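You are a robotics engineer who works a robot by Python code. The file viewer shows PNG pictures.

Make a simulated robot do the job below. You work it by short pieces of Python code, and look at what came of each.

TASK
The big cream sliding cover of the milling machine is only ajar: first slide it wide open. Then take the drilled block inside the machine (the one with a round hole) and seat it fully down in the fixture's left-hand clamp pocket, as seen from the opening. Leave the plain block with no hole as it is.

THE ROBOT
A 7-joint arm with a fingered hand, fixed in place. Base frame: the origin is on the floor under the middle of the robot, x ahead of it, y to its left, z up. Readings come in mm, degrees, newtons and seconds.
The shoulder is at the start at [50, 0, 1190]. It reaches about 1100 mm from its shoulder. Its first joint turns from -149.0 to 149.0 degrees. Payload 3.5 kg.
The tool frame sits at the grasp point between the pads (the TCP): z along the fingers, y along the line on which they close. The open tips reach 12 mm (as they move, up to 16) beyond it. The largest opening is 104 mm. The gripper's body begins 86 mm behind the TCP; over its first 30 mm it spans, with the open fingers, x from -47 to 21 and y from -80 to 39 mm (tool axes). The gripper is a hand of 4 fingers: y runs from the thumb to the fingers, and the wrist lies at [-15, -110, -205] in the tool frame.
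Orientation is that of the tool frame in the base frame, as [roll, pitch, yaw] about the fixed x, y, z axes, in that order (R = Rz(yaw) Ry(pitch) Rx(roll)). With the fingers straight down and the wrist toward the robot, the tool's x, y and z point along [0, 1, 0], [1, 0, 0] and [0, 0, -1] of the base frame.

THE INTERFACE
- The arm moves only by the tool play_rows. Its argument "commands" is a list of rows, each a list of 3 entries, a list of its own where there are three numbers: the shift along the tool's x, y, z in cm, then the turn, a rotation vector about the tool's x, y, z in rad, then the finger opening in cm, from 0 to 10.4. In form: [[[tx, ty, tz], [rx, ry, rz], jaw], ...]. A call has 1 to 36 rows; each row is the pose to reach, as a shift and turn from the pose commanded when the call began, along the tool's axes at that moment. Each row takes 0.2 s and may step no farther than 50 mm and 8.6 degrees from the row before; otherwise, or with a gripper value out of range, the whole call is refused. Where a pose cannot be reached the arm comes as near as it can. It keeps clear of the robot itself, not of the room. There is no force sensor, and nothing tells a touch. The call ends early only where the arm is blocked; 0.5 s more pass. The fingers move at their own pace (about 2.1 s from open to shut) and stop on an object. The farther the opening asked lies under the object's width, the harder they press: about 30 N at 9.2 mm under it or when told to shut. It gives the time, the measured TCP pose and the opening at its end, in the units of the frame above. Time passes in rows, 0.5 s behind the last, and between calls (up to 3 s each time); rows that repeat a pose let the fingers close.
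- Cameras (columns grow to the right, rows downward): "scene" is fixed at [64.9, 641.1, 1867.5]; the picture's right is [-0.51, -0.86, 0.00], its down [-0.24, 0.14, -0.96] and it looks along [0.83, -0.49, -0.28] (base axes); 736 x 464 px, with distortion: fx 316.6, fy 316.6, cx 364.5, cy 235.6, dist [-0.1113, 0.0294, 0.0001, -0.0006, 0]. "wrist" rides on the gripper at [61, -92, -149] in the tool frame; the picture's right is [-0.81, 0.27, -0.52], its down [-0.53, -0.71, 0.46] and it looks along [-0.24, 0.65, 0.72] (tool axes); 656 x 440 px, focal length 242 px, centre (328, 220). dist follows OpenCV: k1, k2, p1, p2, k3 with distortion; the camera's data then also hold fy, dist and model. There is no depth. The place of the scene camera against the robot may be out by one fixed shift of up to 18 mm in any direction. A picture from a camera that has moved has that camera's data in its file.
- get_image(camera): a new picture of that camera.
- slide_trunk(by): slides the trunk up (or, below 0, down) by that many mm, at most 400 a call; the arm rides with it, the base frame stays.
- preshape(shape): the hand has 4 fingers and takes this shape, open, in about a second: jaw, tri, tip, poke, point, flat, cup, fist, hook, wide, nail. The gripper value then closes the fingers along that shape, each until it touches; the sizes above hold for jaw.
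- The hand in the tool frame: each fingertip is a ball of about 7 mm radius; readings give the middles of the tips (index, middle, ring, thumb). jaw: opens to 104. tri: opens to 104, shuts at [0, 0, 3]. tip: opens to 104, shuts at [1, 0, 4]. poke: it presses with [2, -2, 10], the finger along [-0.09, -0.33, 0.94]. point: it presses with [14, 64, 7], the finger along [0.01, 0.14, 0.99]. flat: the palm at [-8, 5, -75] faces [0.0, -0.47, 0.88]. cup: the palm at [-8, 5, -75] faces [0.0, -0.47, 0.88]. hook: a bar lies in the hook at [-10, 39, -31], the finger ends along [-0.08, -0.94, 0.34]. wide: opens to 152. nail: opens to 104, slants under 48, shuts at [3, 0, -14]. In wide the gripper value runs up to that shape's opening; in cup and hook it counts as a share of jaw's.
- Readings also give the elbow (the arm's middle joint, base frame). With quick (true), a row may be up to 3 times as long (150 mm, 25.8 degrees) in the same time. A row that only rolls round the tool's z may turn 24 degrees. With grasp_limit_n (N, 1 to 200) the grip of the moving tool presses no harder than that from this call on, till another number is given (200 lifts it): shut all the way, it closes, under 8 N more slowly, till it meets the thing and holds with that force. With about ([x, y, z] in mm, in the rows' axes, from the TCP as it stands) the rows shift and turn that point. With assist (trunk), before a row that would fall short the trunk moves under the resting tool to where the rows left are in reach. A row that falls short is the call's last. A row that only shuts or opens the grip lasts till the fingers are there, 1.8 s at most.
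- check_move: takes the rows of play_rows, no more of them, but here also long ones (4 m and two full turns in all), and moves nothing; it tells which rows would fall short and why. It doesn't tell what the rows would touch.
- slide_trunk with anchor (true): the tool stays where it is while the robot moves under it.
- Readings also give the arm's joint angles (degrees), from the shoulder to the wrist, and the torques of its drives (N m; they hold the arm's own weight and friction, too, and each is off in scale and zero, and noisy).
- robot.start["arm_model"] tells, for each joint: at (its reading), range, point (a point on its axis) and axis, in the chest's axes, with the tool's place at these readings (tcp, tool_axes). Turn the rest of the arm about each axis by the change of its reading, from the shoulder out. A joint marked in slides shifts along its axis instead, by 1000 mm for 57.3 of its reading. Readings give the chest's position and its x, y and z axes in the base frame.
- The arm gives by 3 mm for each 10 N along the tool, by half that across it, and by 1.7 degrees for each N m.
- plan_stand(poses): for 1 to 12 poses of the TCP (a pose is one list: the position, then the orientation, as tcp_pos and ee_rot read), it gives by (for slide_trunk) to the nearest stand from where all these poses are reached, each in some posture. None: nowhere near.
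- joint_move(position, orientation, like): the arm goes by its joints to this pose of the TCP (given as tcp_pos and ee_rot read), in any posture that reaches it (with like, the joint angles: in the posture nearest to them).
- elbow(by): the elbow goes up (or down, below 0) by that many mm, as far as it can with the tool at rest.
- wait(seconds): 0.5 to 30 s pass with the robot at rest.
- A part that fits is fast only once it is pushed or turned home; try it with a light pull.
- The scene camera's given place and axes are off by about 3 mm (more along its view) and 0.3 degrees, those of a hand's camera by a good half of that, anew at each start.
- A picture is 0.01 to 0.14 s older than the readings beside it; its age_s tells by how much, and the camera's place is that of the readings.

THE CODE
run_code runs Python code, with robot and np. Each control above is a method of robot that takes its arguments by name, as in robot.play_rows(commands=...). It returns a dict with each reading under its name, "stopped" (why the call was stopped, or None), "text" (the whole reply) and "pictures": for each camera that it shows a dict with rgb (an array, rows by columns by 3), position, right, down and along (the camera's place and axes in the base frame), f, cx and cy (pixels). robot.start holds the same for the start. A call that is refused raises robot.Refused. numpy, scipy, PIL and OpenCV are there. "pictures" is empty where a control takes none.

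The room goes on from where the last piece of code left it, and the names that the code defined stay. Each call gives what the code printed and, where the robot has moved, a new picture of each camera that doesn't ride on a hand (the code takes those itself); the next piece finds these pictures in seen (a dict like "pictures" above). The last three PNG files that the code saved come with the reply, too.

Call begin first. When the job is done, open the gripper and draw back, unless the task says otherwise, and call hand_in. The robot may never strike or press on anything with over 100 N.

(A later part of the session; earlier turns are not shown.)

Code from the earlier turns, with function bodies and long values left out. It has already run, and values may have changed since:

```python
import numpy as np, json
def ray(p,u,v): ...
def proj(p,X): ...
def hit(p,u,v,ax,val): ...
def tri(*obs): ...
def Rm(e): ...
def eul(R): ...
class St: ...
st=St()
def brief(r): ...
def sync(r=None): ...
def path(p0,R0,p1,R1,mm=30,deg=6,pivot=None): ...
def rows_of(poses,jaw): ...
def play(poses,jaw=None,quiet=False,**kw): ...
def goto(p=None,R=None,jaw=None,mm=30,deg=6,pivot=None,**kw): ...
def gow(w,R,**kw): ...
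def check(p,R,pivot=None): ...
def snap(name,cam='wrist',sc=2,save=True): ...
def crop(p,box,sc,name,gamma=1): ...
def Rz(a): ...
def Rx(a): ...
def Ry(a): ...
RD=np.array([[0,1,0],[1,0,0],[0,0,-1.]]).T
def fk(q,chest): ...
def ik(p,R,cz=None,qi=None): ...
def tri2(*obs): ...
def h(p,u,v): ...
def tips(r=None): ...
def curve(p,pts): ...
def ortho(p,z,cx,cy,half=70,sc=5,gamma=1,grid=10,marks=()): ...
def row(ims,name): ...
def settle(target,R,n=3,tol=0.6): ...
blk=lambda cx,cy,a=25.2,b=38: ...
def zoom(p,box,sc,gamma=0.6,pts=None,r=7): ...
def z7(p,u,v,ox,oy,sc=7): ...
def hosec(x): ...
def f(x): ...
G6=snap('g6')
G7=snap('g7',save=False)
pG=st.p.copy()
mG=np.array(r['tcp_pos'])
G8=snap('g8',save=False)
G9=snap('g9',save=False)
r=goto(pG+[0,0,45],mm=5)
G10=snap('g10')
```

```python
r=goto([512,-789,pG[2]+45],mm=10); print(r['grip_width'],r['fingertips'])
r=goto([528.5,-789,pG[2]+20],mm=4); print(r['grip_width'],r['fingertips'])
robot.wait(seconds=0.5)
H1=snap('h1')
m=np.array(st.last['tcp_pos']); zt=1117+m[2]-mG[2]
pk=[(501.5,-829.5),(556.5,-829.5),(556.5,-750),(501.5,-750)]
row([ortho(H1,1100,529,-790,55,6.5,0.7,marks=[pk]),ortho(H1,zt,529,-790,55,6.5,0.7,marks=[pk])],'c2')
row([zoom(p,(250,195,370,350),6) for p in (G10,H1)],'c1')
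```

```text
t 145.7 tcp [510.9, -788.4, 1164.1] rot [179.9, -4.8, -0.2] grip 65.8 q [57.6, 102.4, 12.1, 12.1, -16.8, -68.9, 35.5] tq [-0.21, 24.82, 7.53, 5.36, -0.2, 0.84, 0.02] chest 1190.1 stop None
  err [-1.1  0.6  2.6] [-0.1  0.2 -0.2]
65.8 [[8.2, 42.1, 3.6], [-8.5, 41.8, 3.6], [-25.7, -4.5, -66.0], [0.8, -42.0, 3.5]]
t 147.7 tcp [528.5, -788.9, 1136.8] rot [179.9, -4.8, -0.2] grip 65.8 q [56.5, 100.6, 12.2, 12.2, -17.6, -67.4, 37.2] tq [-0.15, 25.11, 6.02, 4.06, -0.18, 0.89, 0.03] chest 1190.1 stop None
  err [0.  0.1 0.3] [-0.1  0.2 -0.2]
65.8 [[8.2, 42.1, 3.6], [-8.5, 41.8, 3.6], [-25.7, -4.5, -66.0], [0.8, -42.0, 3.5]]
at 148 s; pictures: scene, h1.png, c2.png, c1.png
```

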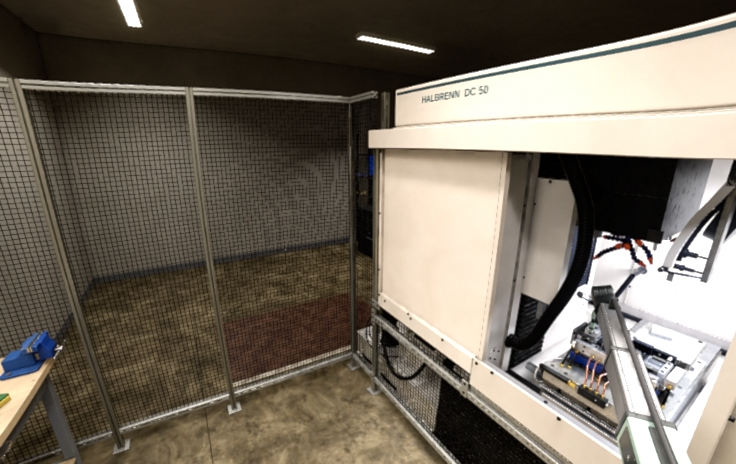

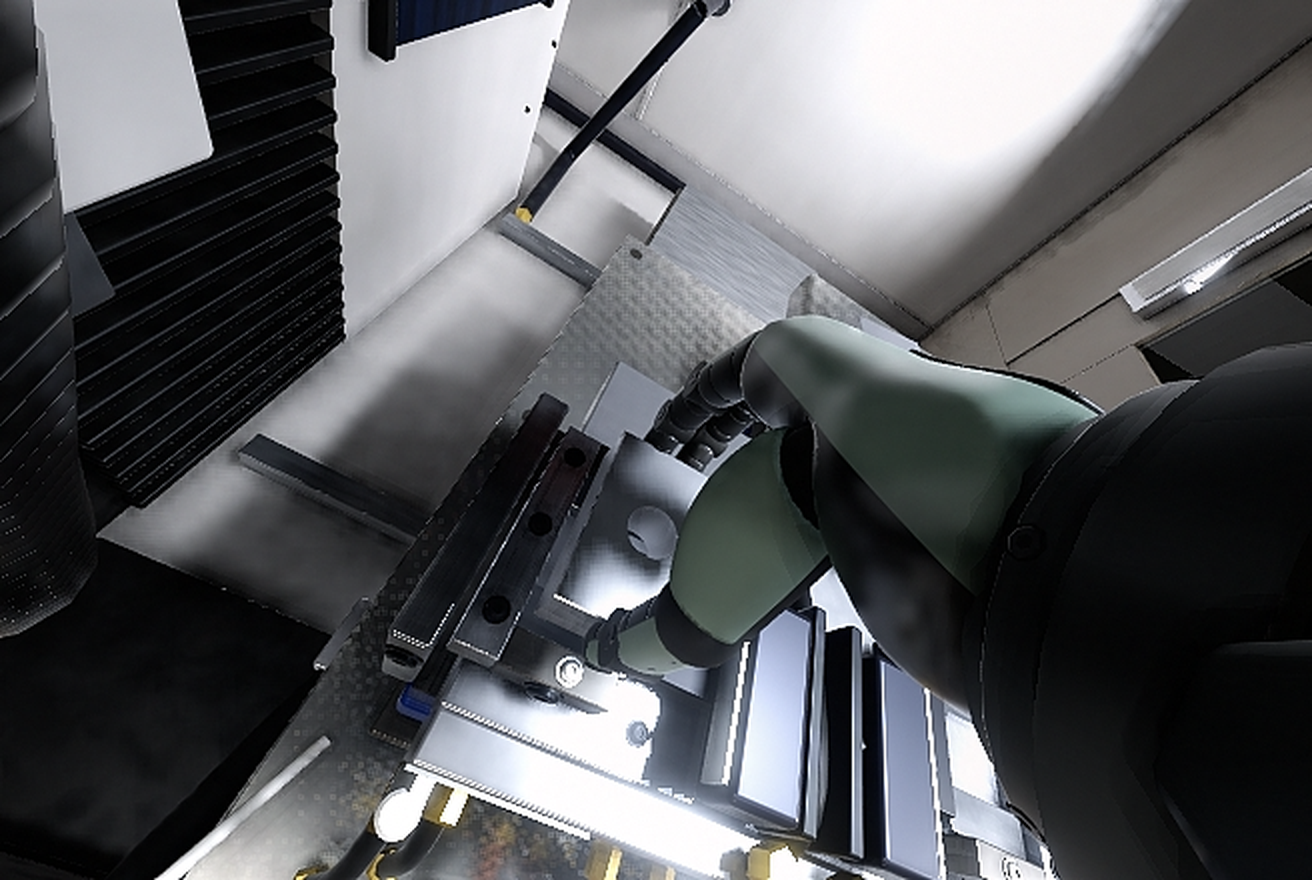

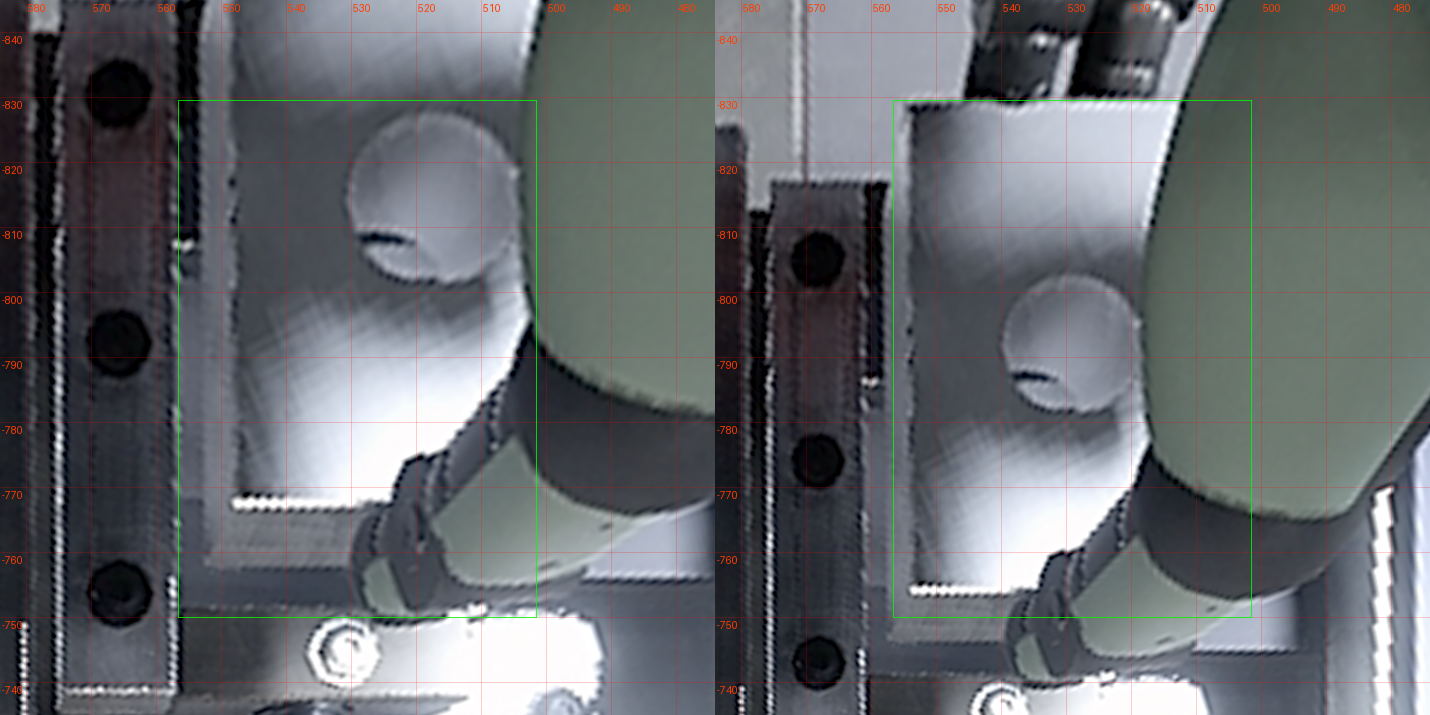

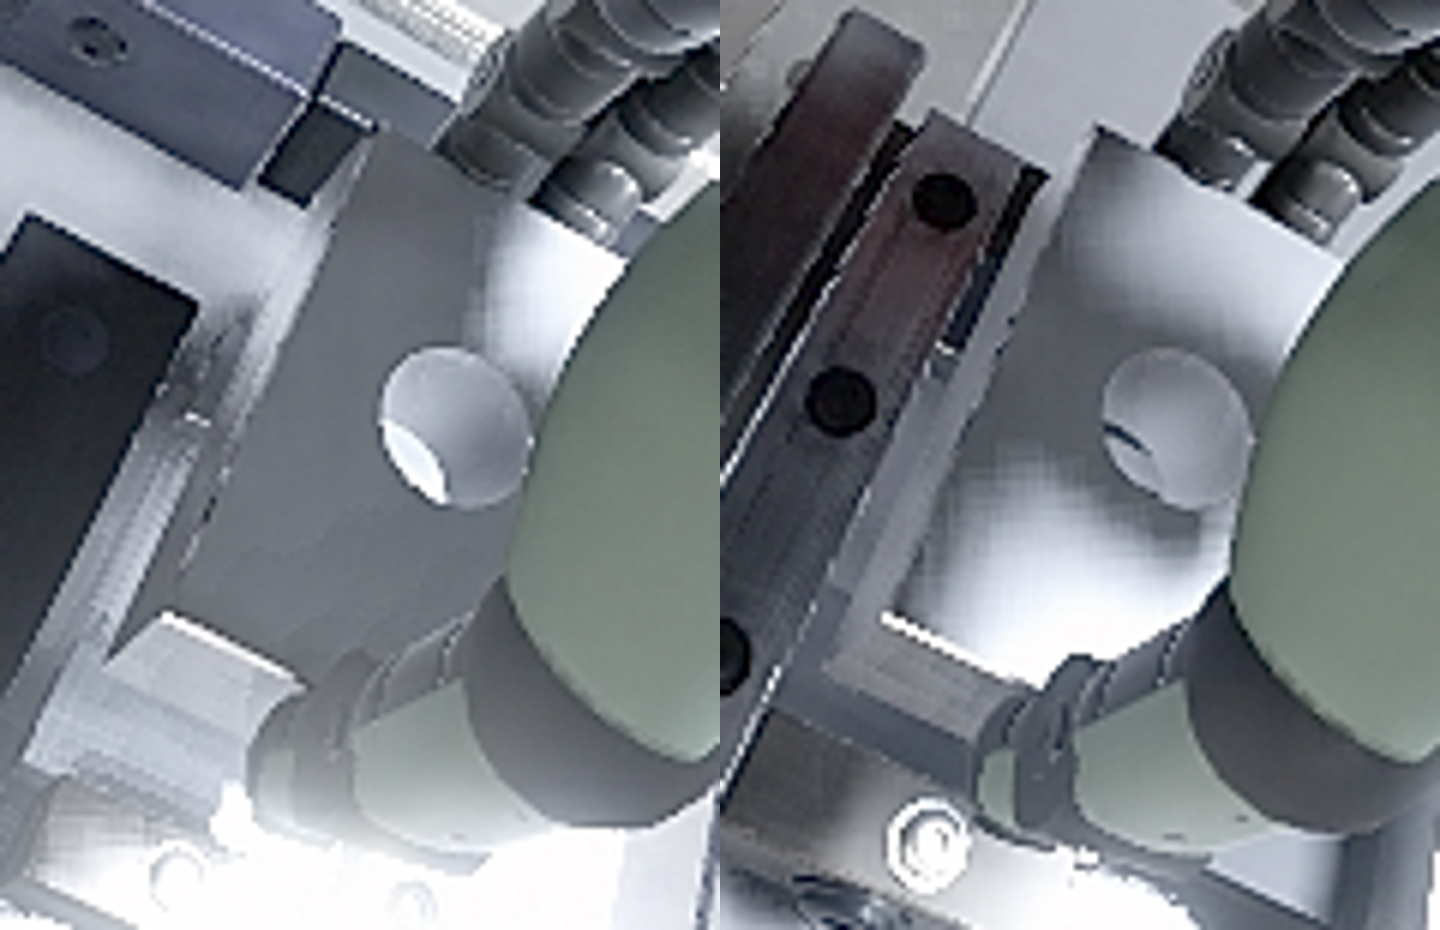

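```python
r=goto([528.2,-788.8,pG[2]+11.5],mm=2); print(r['grip_width'],r['fingertips'])
robot.wait(seconds=0.5)
H2=snap('h2',save=False)
m=np.array(st.last['tcp_pos']); zt=1117+m[2]-mG[2]
row([ortho(H2,1100,529,-790,55,6.5,0.7,marks=[pk]),ortho(H2,zt,529,-790,55,6.5,0.7,marks=[pk])],'c2')
```

```text
t 149.5 tcp [528.5, -788.0, 1129.4] rot [179.9, -4.8, -0.3] grip 65.8 q [56.5, 100.0, 12.1, 12.1, -17.7, -66.9, 37.4] tq [0.45, 25.07, 5.56, 4.2, -0.12, 0.9, 0.0] chest 1190.1 stop None
  err [0.3 0.8 1.4] [-0.1  0.2 -0.3]
65.8 [[8.2, 42.1, 3.6], [-8.5, 41.8, 3.6], [-25.7, -4.5, -66.0], [0.8, -42.0, 3.5]]
at 150 s; pictures: scene, c2.png
```

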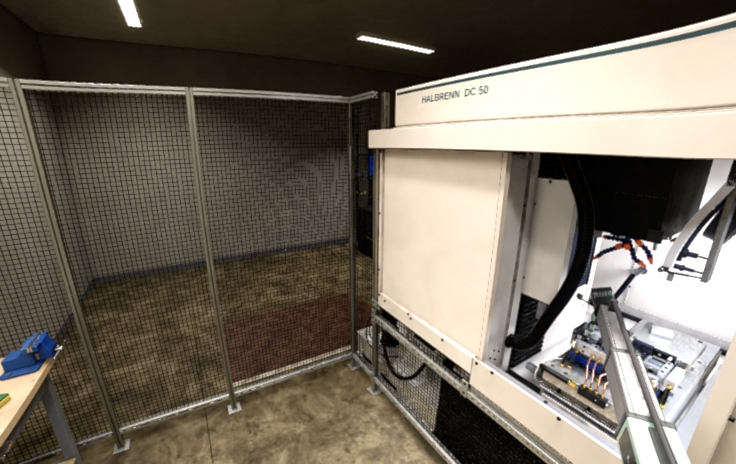

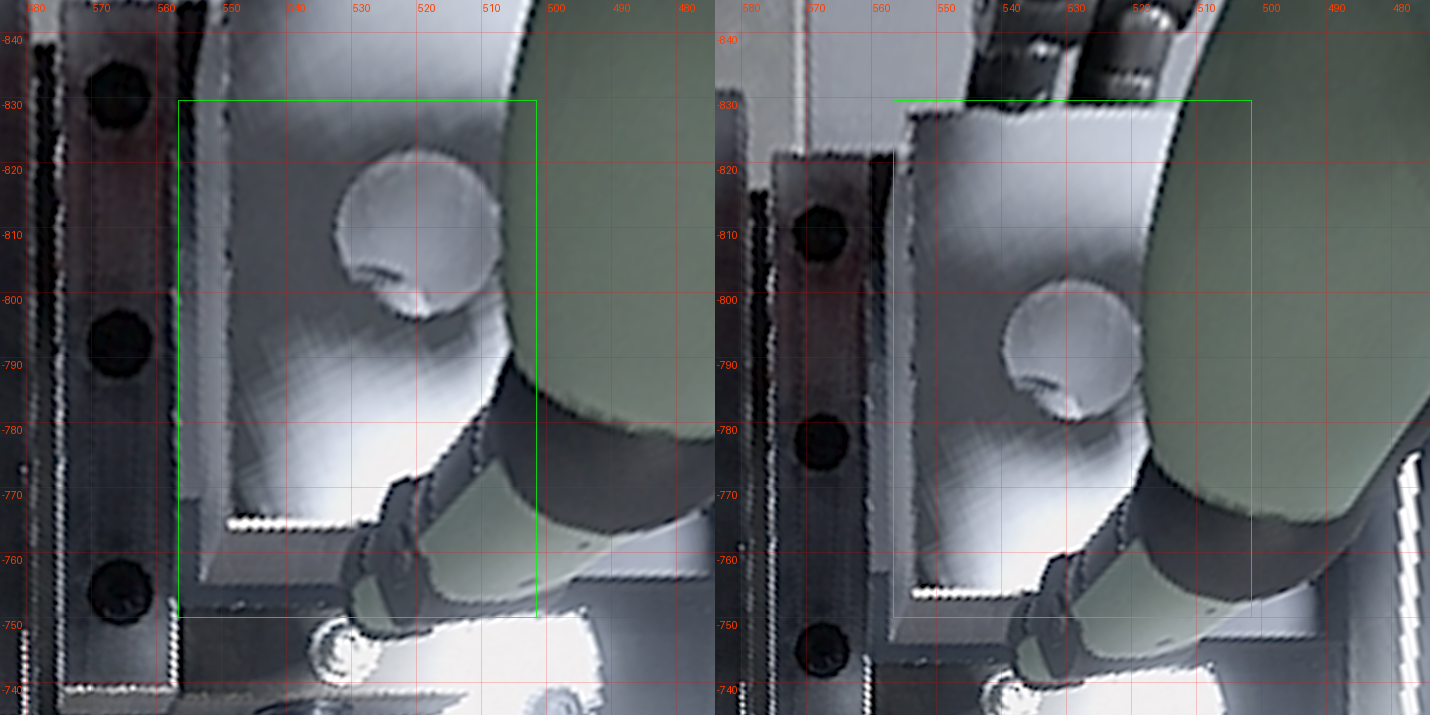

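```python
for dz in (8,5,2.5,0.5,-1,-2.5):
    r=goto([528.2,-788.8,pG[2]+dz],mm=1.5,quiet=True); print(dz,r['tcp_pos'],r['ee_rot'],r['joint torques'],r['fingertips'][0],r['fingertips'][3])
    if r['joint torques'][1]<19.5: break
H3=snap('h3',save=False)
row([ortho(H3,1100,529,-790,55,6.5,0.7,marks=[pk]),ortho(H3,1117,529,-790,55,6.5,0.7,marks=[pk])],'c2')
row([zoom(p,(250,195,370,350),6) for p in (G7,H3)],'c1')
```

```text
8 [528.5, -787.7, 1125.1] [179.9, -4.8, -0.3] [0.13, 25.33, 5.51, 3.34, -0.19, 0.94, 0.03] [8.2, 42.1, 3.6] [0.8, -42.0, 3.5]
5 [529.0, -788.5, 1121.7] [179.9, -4.8, -0.3] [0.58, 24.95, 5.01, 3.16, -0.18, 0.89, -0.01] [8.2, 42.1, 3.6] [0.8, -42.0, 3.5]
2.5 [528.1, -788.8, 1118.1] [179.9, -4.8, -0.3] [0.1, 25.21, 5.21, 3.51, -0.07, 0.9, 0.03] [8.2, 42.1, 3.6] [0.8, -42.0, 3.5]
0.5 [529.7, -788.1, 1116.4] [179.9, -4.8, -0.3] [0.59, 24.02, 5.59, 3.83, -0.17, 0.72, -0.05] [8.2, 42.1, 3.6] [0.8, -42.0, 3.5]
-1 [529.4, -788.4, 1116.2] [179.9, -4.8, -0.3] [0.16, 21.53, 4.26, 2.51, -0.16, 0.31, -0.01] [8.2, 42.1, 3.6] [0.8, -42.0, 3.5]
-2.5 [529.3, -788.4, 1116.2] [179.9, -4.8, -0.3] [0.39, 20.6, 4.35, 1.64, -0.07, 0.22, -0.09] [8.2, 42.1, 3.6] [0.8, -42.0, 3.5]
at 155 s; pictures: scene, c2.png, c1.png
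```

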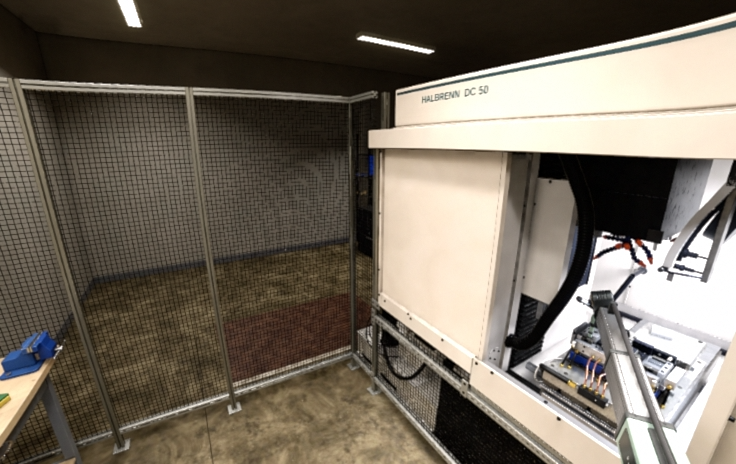

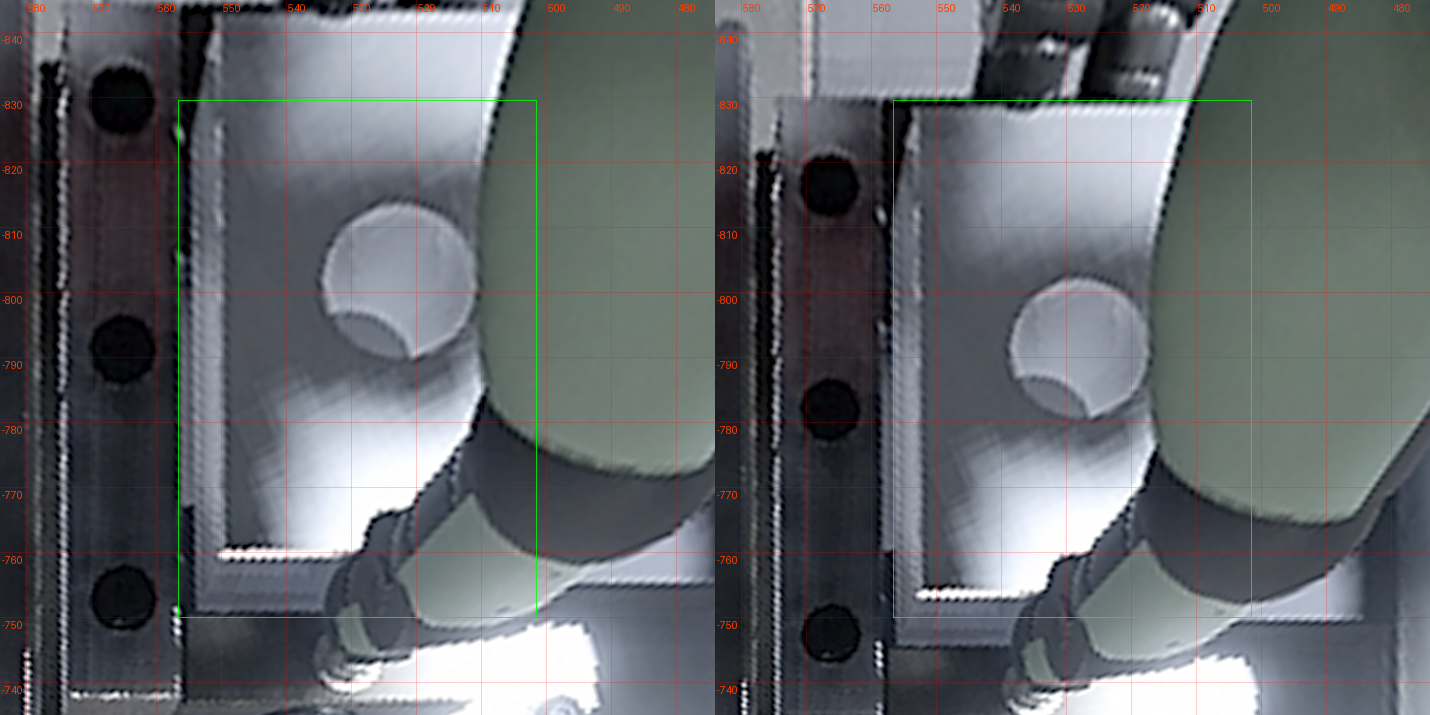

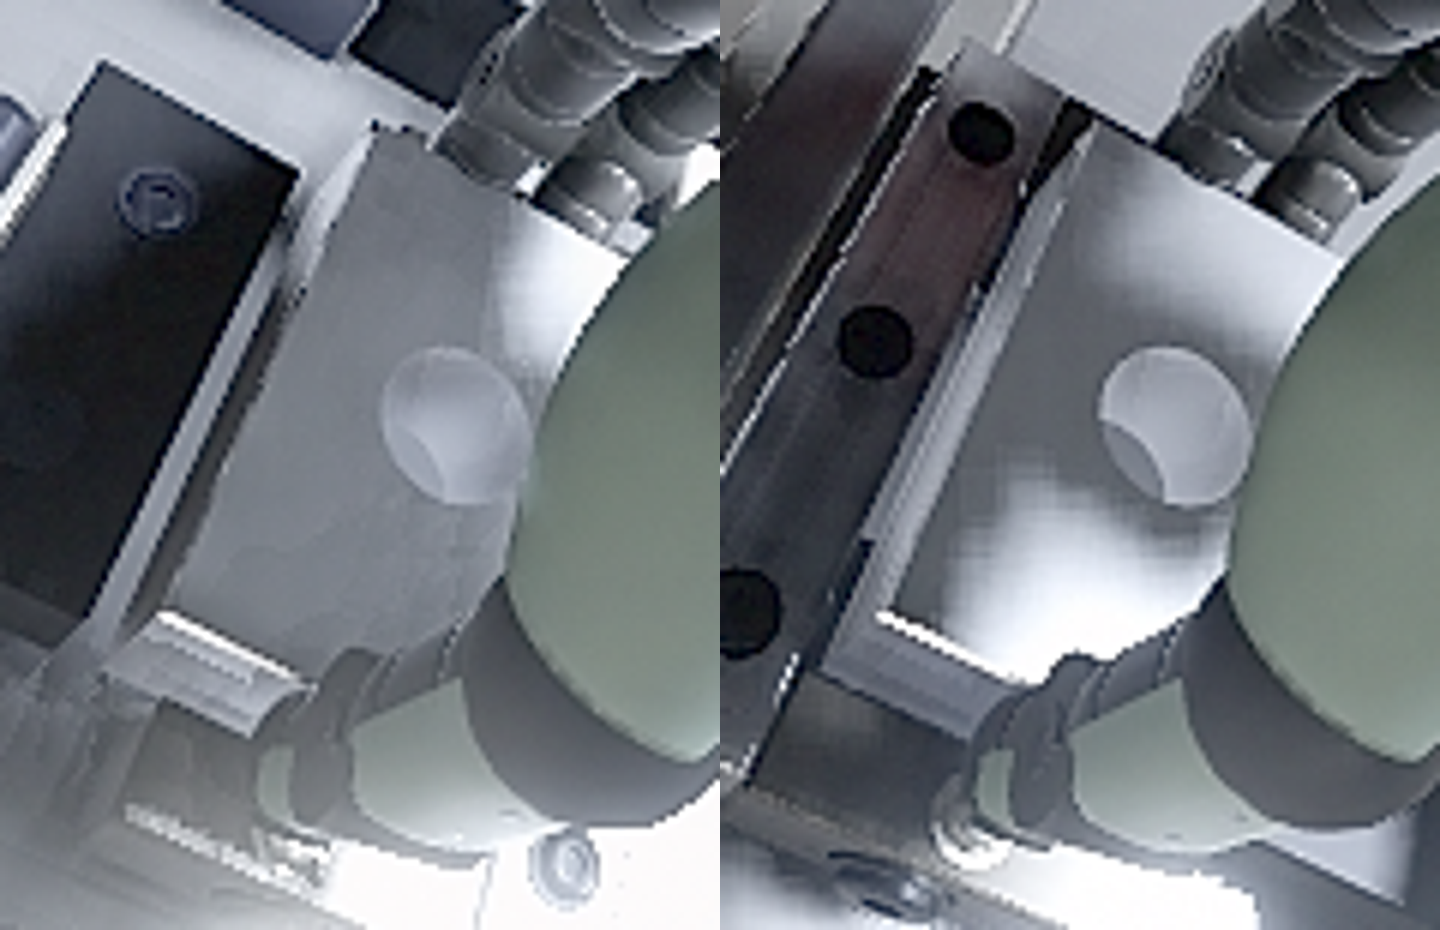

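```python
for dz in (-4.5,-2,0):
    r=goto([528.4,-788.8,pG[2]+dz],mm=1.5,quiet=True); print(dz,r['tcp_pos'],r['joint torques'],r['fingertips'][0],r['fingertips'][3])
r=play([(st.p,st.R)]*5,jaw=9.6); print(r['grip_width'],r['fingertips'])
H4=snap('h4',save=False)
row([ortho(H4,1117,529,-790,55,6.5,0.7,marks=[pk]),zoom(H4,(250,195,370,350),5)],'c2')
```

```text
-4.5 [529.3, -788.3, 1116.0] [0.0, 16.97, 3.02, 1.2, 0.16, -0.29, -0.14] [8.2, 42.1, 3.6] [0.8, -42.0, 3.5]
-2 [529.3, -788.4, 1116.1] [-0.21, 20.47, 4.0, 2.95, 0.07, 0.18, -0.03] [8.2, 42.1, 3.6] [0.8, -42.0, 3.5]
0 [529.4, -787.8, 1116.3] [-0.8, 23.4, 4.25, 2.38, 0.01, 0.42, 0.0] [8.2, 42.1, 3.6] [0.8, -42.0, 3.5]
t 158.4 tcp [528.0, -786.8, 1116.9] rot [179.9, -4.9, -0.2] grip 96.5 q [56.5, 99.2, 12.1, 12.1, -17.8, -66.1, 37.7] tq [0.12, 23.2, 4.91, 3.43, -0.11, 0.55, -0.03] chest 1190.2 stop None
  err [-0.4  2.   0.4] [-0.1  0.1 -0.2]
96.5 [[8.3, 50.5, 5.4], [-8.0, 55.7, 4.2], [-24.2, -6.6, -55.9], [0.5, -56.0, 3.0]]
at 158 s; pictures: scene, c2.png
```

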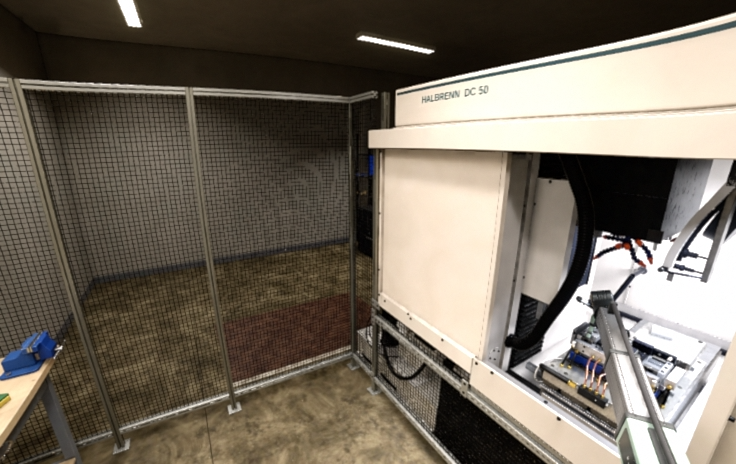

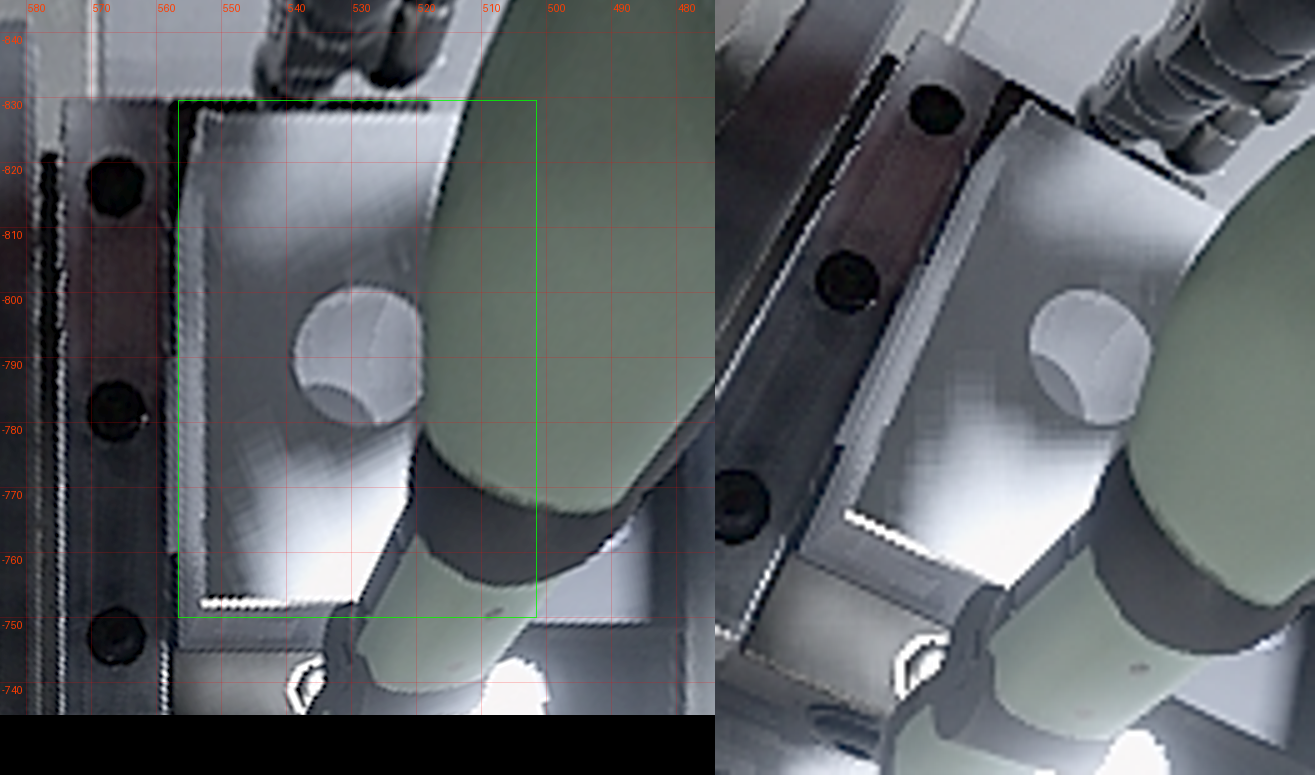

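```python
goto([528,-788.8,1135],mm=4)
goto([500,-790,1175],mm=10)
r=robot.preshape(shape='fist'); st.last=r
goto([480,-845,1165],Ry(-10)@Rz(-90)@RD,mm=15)
robot.wait(seconds=0.5)
K1=snap('k1')
goto([400,-770,1180],mm=20)
robot.wait(seconds=0.5)
K2=snap('k2')
row([ortho(p,1117,529,-790,55,6.5,0.8,marks=[blk(528,-789.7,25,37.5)]) for p in (K1,K2)],'c2')
```

```text
t 159.9 tcp [528.2, -788.4, 1136.4] rot [179.9, -4.9, -0.2] grip 96.5 q [56.5, 100.5, 12.2, 12.2, -17.6, -67.3, 37.2] tq [-0.57, 24.01, 6.09, 3.89, -0.08, 0.54, 0.02] chest 1190.2 stop None
  err [0.2 0.4 1.4] [-0.1  0.1 -0.2]
t 161.4 tcp [500.6, -789.5, 1174.7] rot [179.9, -4.9, -0.2] grip 96.5 q [58.2, 103.3, 12.0, 12.0, -16.3, -69.5, 34.6] tq [0.56, 23.19, 7.9, 5.1, 0.01, 0.5, -0.04] chest 1190.2 stop None
  err [ 0.6  0.5 -0.3] [-0.1  0.1 -0.2]
t 164.4 tcp [482.4, -844.4, 1164.9] rot [-179.9, -9.8, -0.1] grip 0.0 q [62.4, 101.9, 12.8, 12.8, -10.0, -65.2, 32.2] tq [0.33, 23.58, 6.45, 3.86, 0.15, 0.7, -0.06] chest 1190.2 stop None
  err [ 2.4  0.6 -0.1] [ 0.1  0.2 -0.1]
t 166.6 tcp [400.4, -769.2, 1182.5] rot [180.0, -9.9, 0.0] grip 0.0 q [65.4, 104.9, 10.0, 10.0, -7.9, -67.5, 28.6] tq [0.68, 21.27, 9.1, 6.12, 0.18, 0.61, -0.06] chest 1190.2 stop None
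  err [0.4 0.8 2.5] [-0.   0.1 -0. ]
at 167 s; pictures: scene, k1.png, k2.png, c2.png
```

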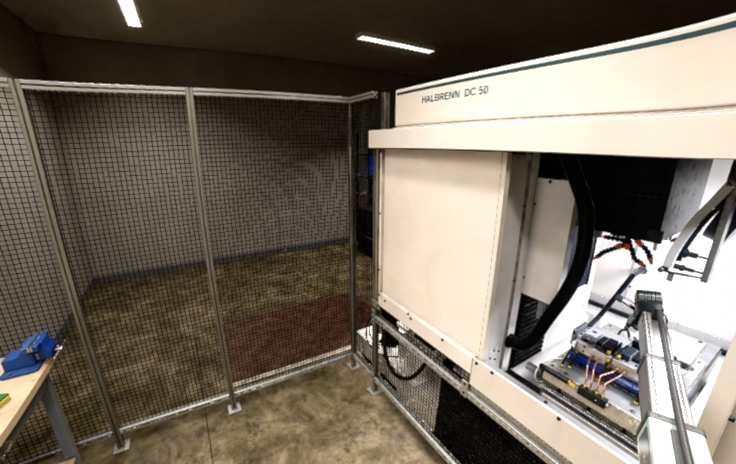

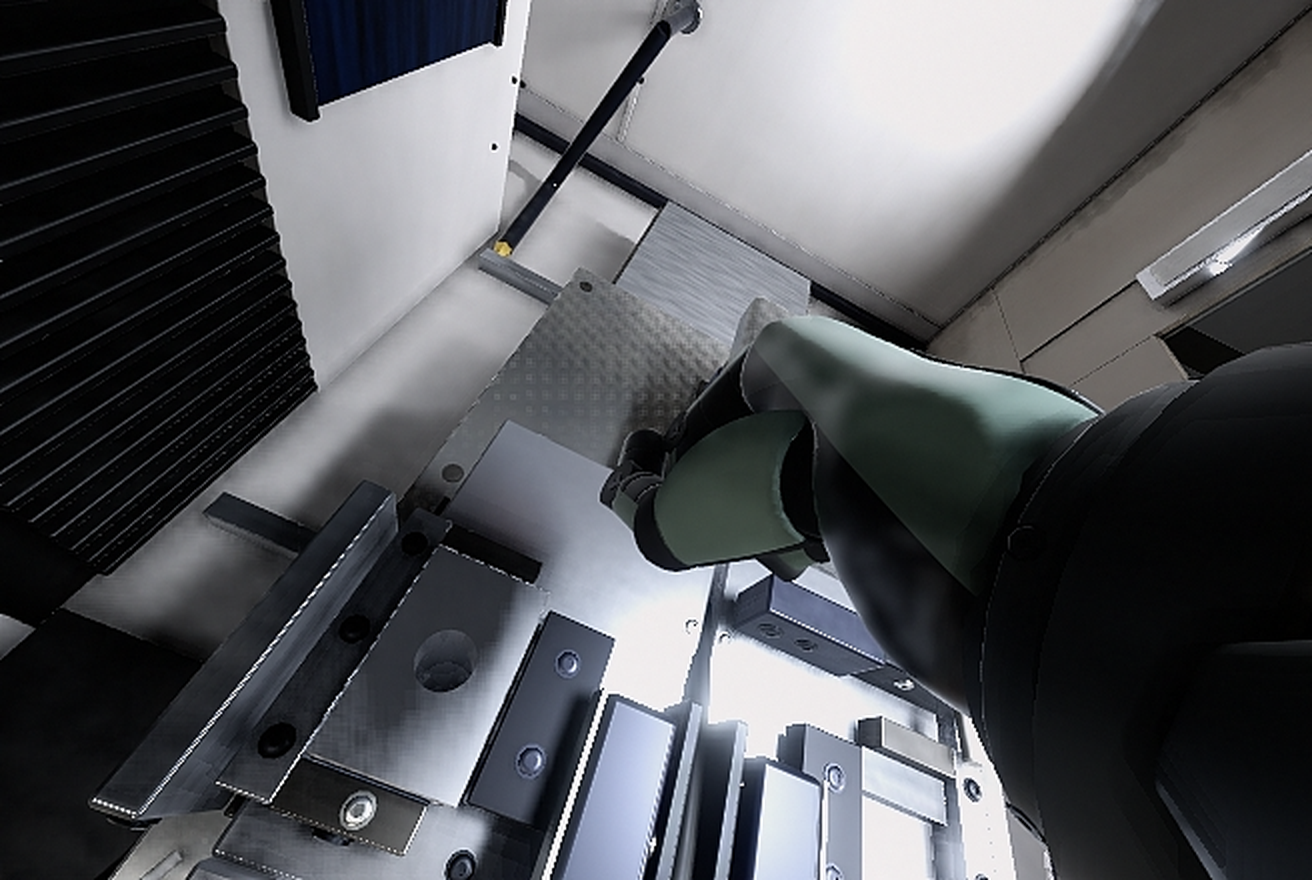

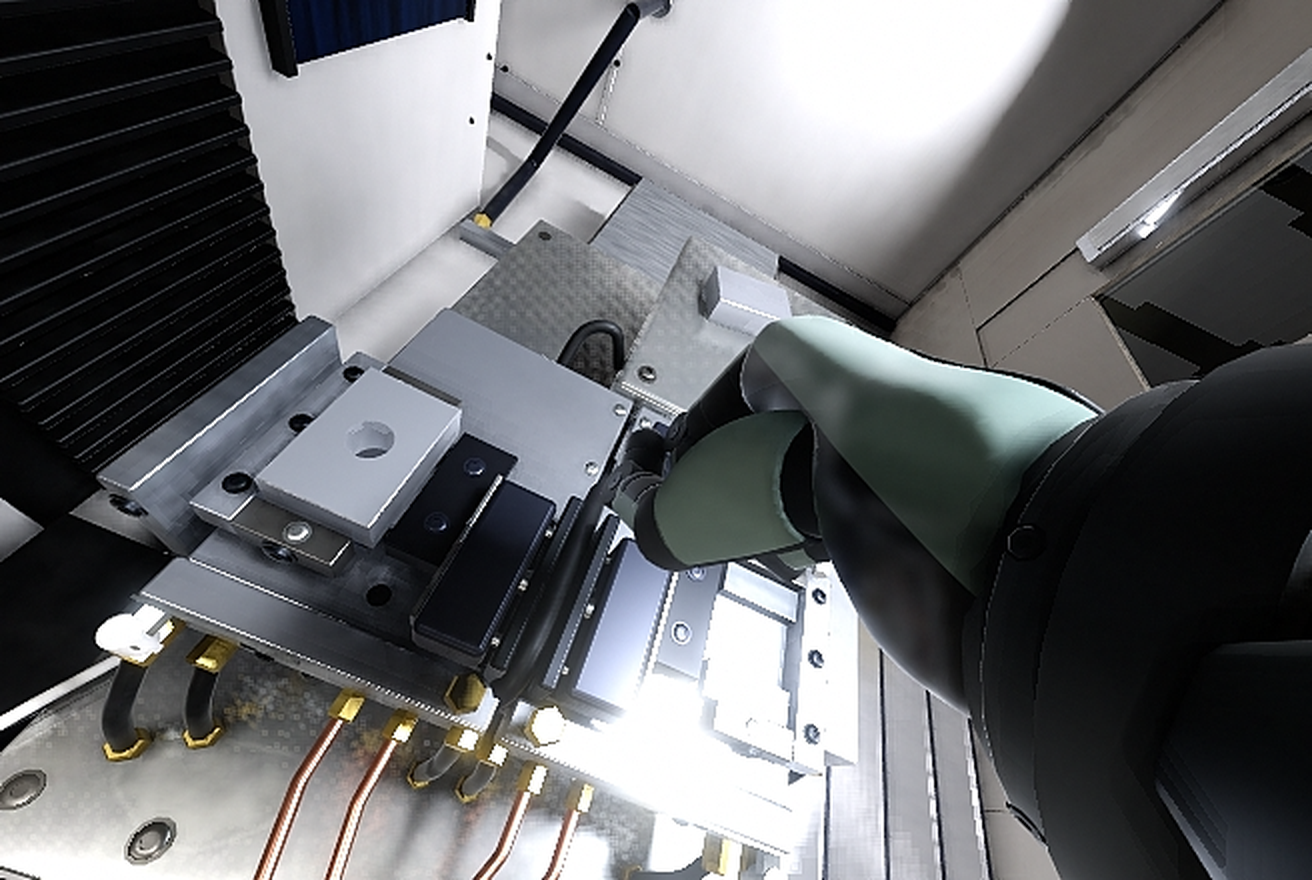

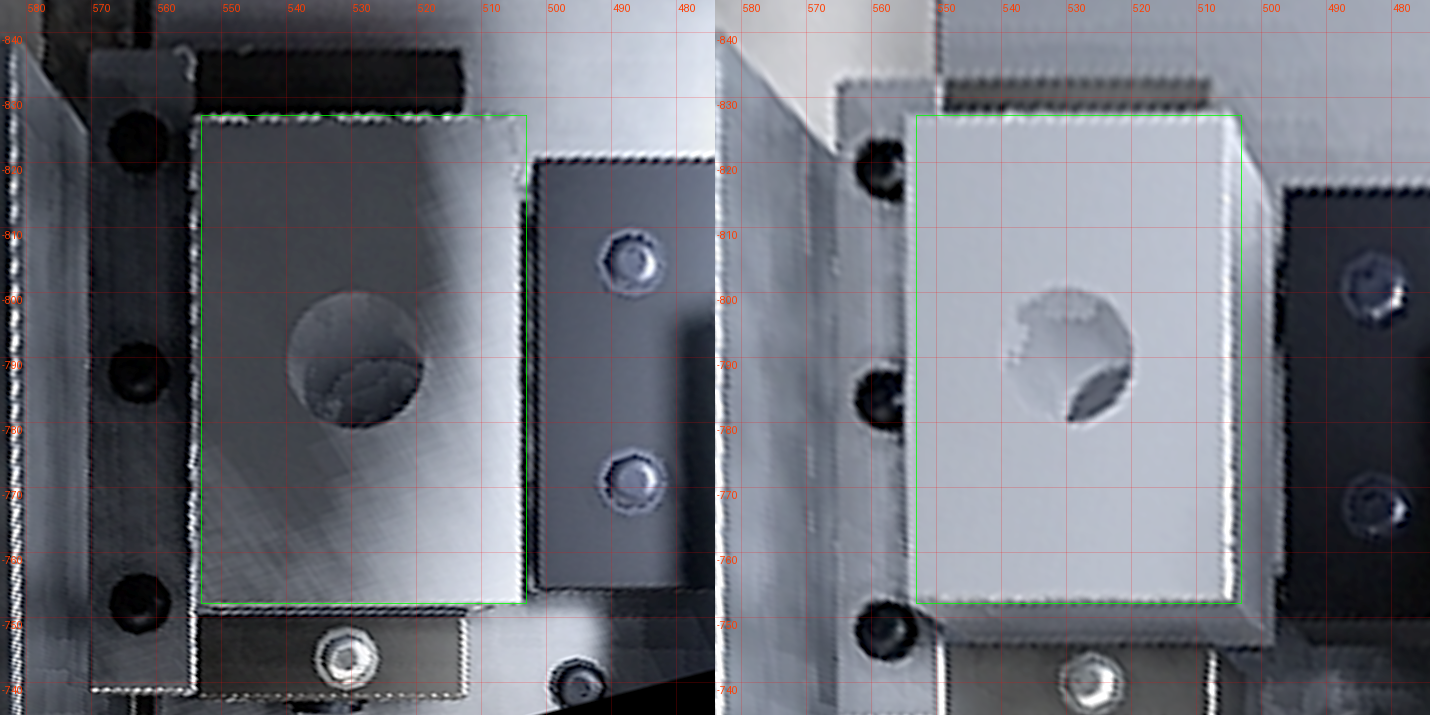

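```python
print('corners',tri(h(K1,440,544),h(K2,370,368)),tri(h(K1,303,757),h(K2,256,480)),tri(h(K1,459,807),h(K2,370,530)),tri(h(K1,549,591),h(K2,461,409)))
goto([420,-680,1270],mm=25)
goto([470,-280,1270],Rz(-70)@RD,mm=30)
r=robot.preshape(shape='jaw'); st.last=r
r=play([(st.p,st.R)]*3,jaw=10.4); print(tips())
robot.wait(seconds=2)
F1=snap('f1')
Sx=snap('fs','scene',save=False)
crop(Sx,(360,130,736,464),3,'c1')
print('cover edge at stop / now',[hit(p,503,200,1,-463) for p in (Sx,)], np.abs(Sx['rgb'][155:215,380:540].astype(float)-seen['scene']['rgb'][155:215,380:540]).mean())
```

```text
corners (array([ 554.1, -826.7, 1116.7]), array([0.4, 0.4])) (array([ 552.3, -751. , 1118.9]), array([0.6, 0.6])) (array([ 503.2, -752.3, 1117.2]), array([0.3, 0.3])) (array([ 505.2, -827.7, 1117. ]), array([0.2, 0.2]))
t 168.8 tcp [420.6, -680.0, 1272.3] rot [179.9, -9.9, -0.2] grip 0.0 q [60.4, 113.4, 9.0, 9.0, -10.7, -76.6, 32.1] tq [0.0, 18.85, 13.24, 9.29, 0.07, 0.58, 0.0] chest 1190.2 stop None
  err [0.6 0.  2.3] [-0.1  0.1 -0.2]
t 172.8 tcp [469.9, -279.2, 1270.4] rot [179.9, -0.1, 19.9] grip 0.0 q [26.0, 124.9, 2.9, 2.9, -24.9, -95.7, 35.1] tq [0.69, 10.83, 19.94, 14.35, -0.05, 0.61, 0.02] chest 1189.4 stop None
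  err [-0.1  0.8  0.4] [-0.1 -0.1 -0.1]
t 174.6 tcp [470.2, -279.6, 1270.2] rot [179.9, -0.1, 19.9] grip 96.8 q [26.1, 124.8, 2.9, 2.9, -24.8, -95.6, 35.1] tq [0.17, 11.49, 19.42, 13.7, -0.17, 0.57, -0.02] chest 1189.4 stop None
  err [0.2 0.4 0.2] [-0.1 -0.1 -0.1]
[[ 496.1 -332.3 1267.4]
 [ 480.1 -338.9 1266.3]
 [ 465.5 -344.7 1270. ]
 [ 450.5 -224.7 1268.5]]
cover edge at stop / now [array([ 838.9, -463. , 1660.6])] 2.944166666666667
at 178 s; pictures: scene, f1.png, c1.png
```

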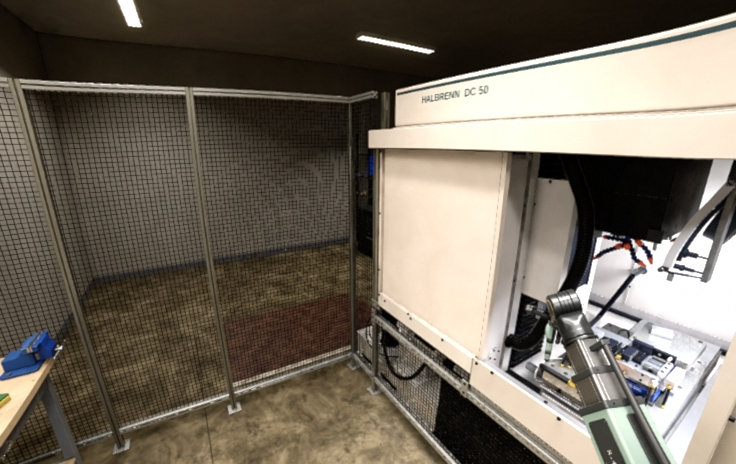

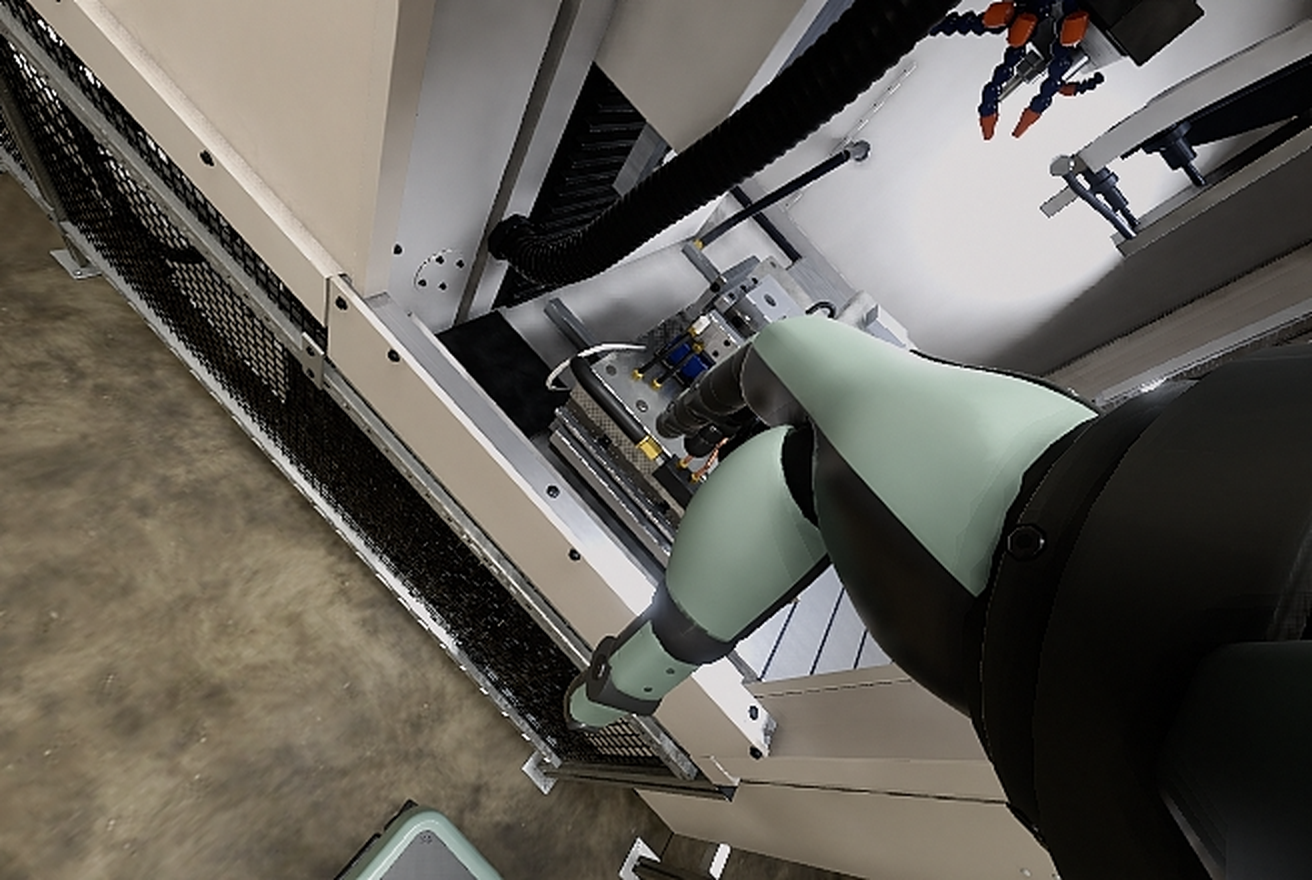

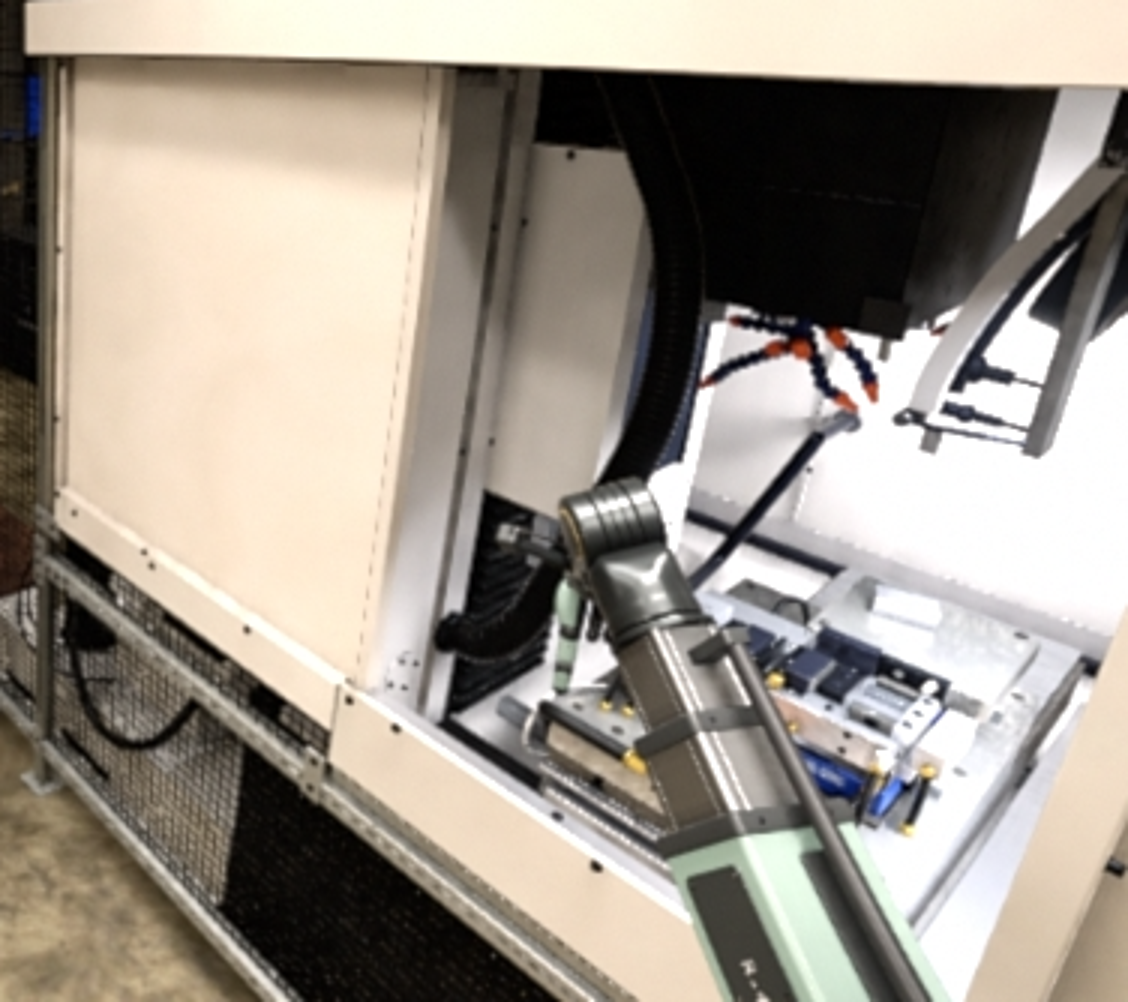

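Request:
hand_in()

```text
Handed in.
```

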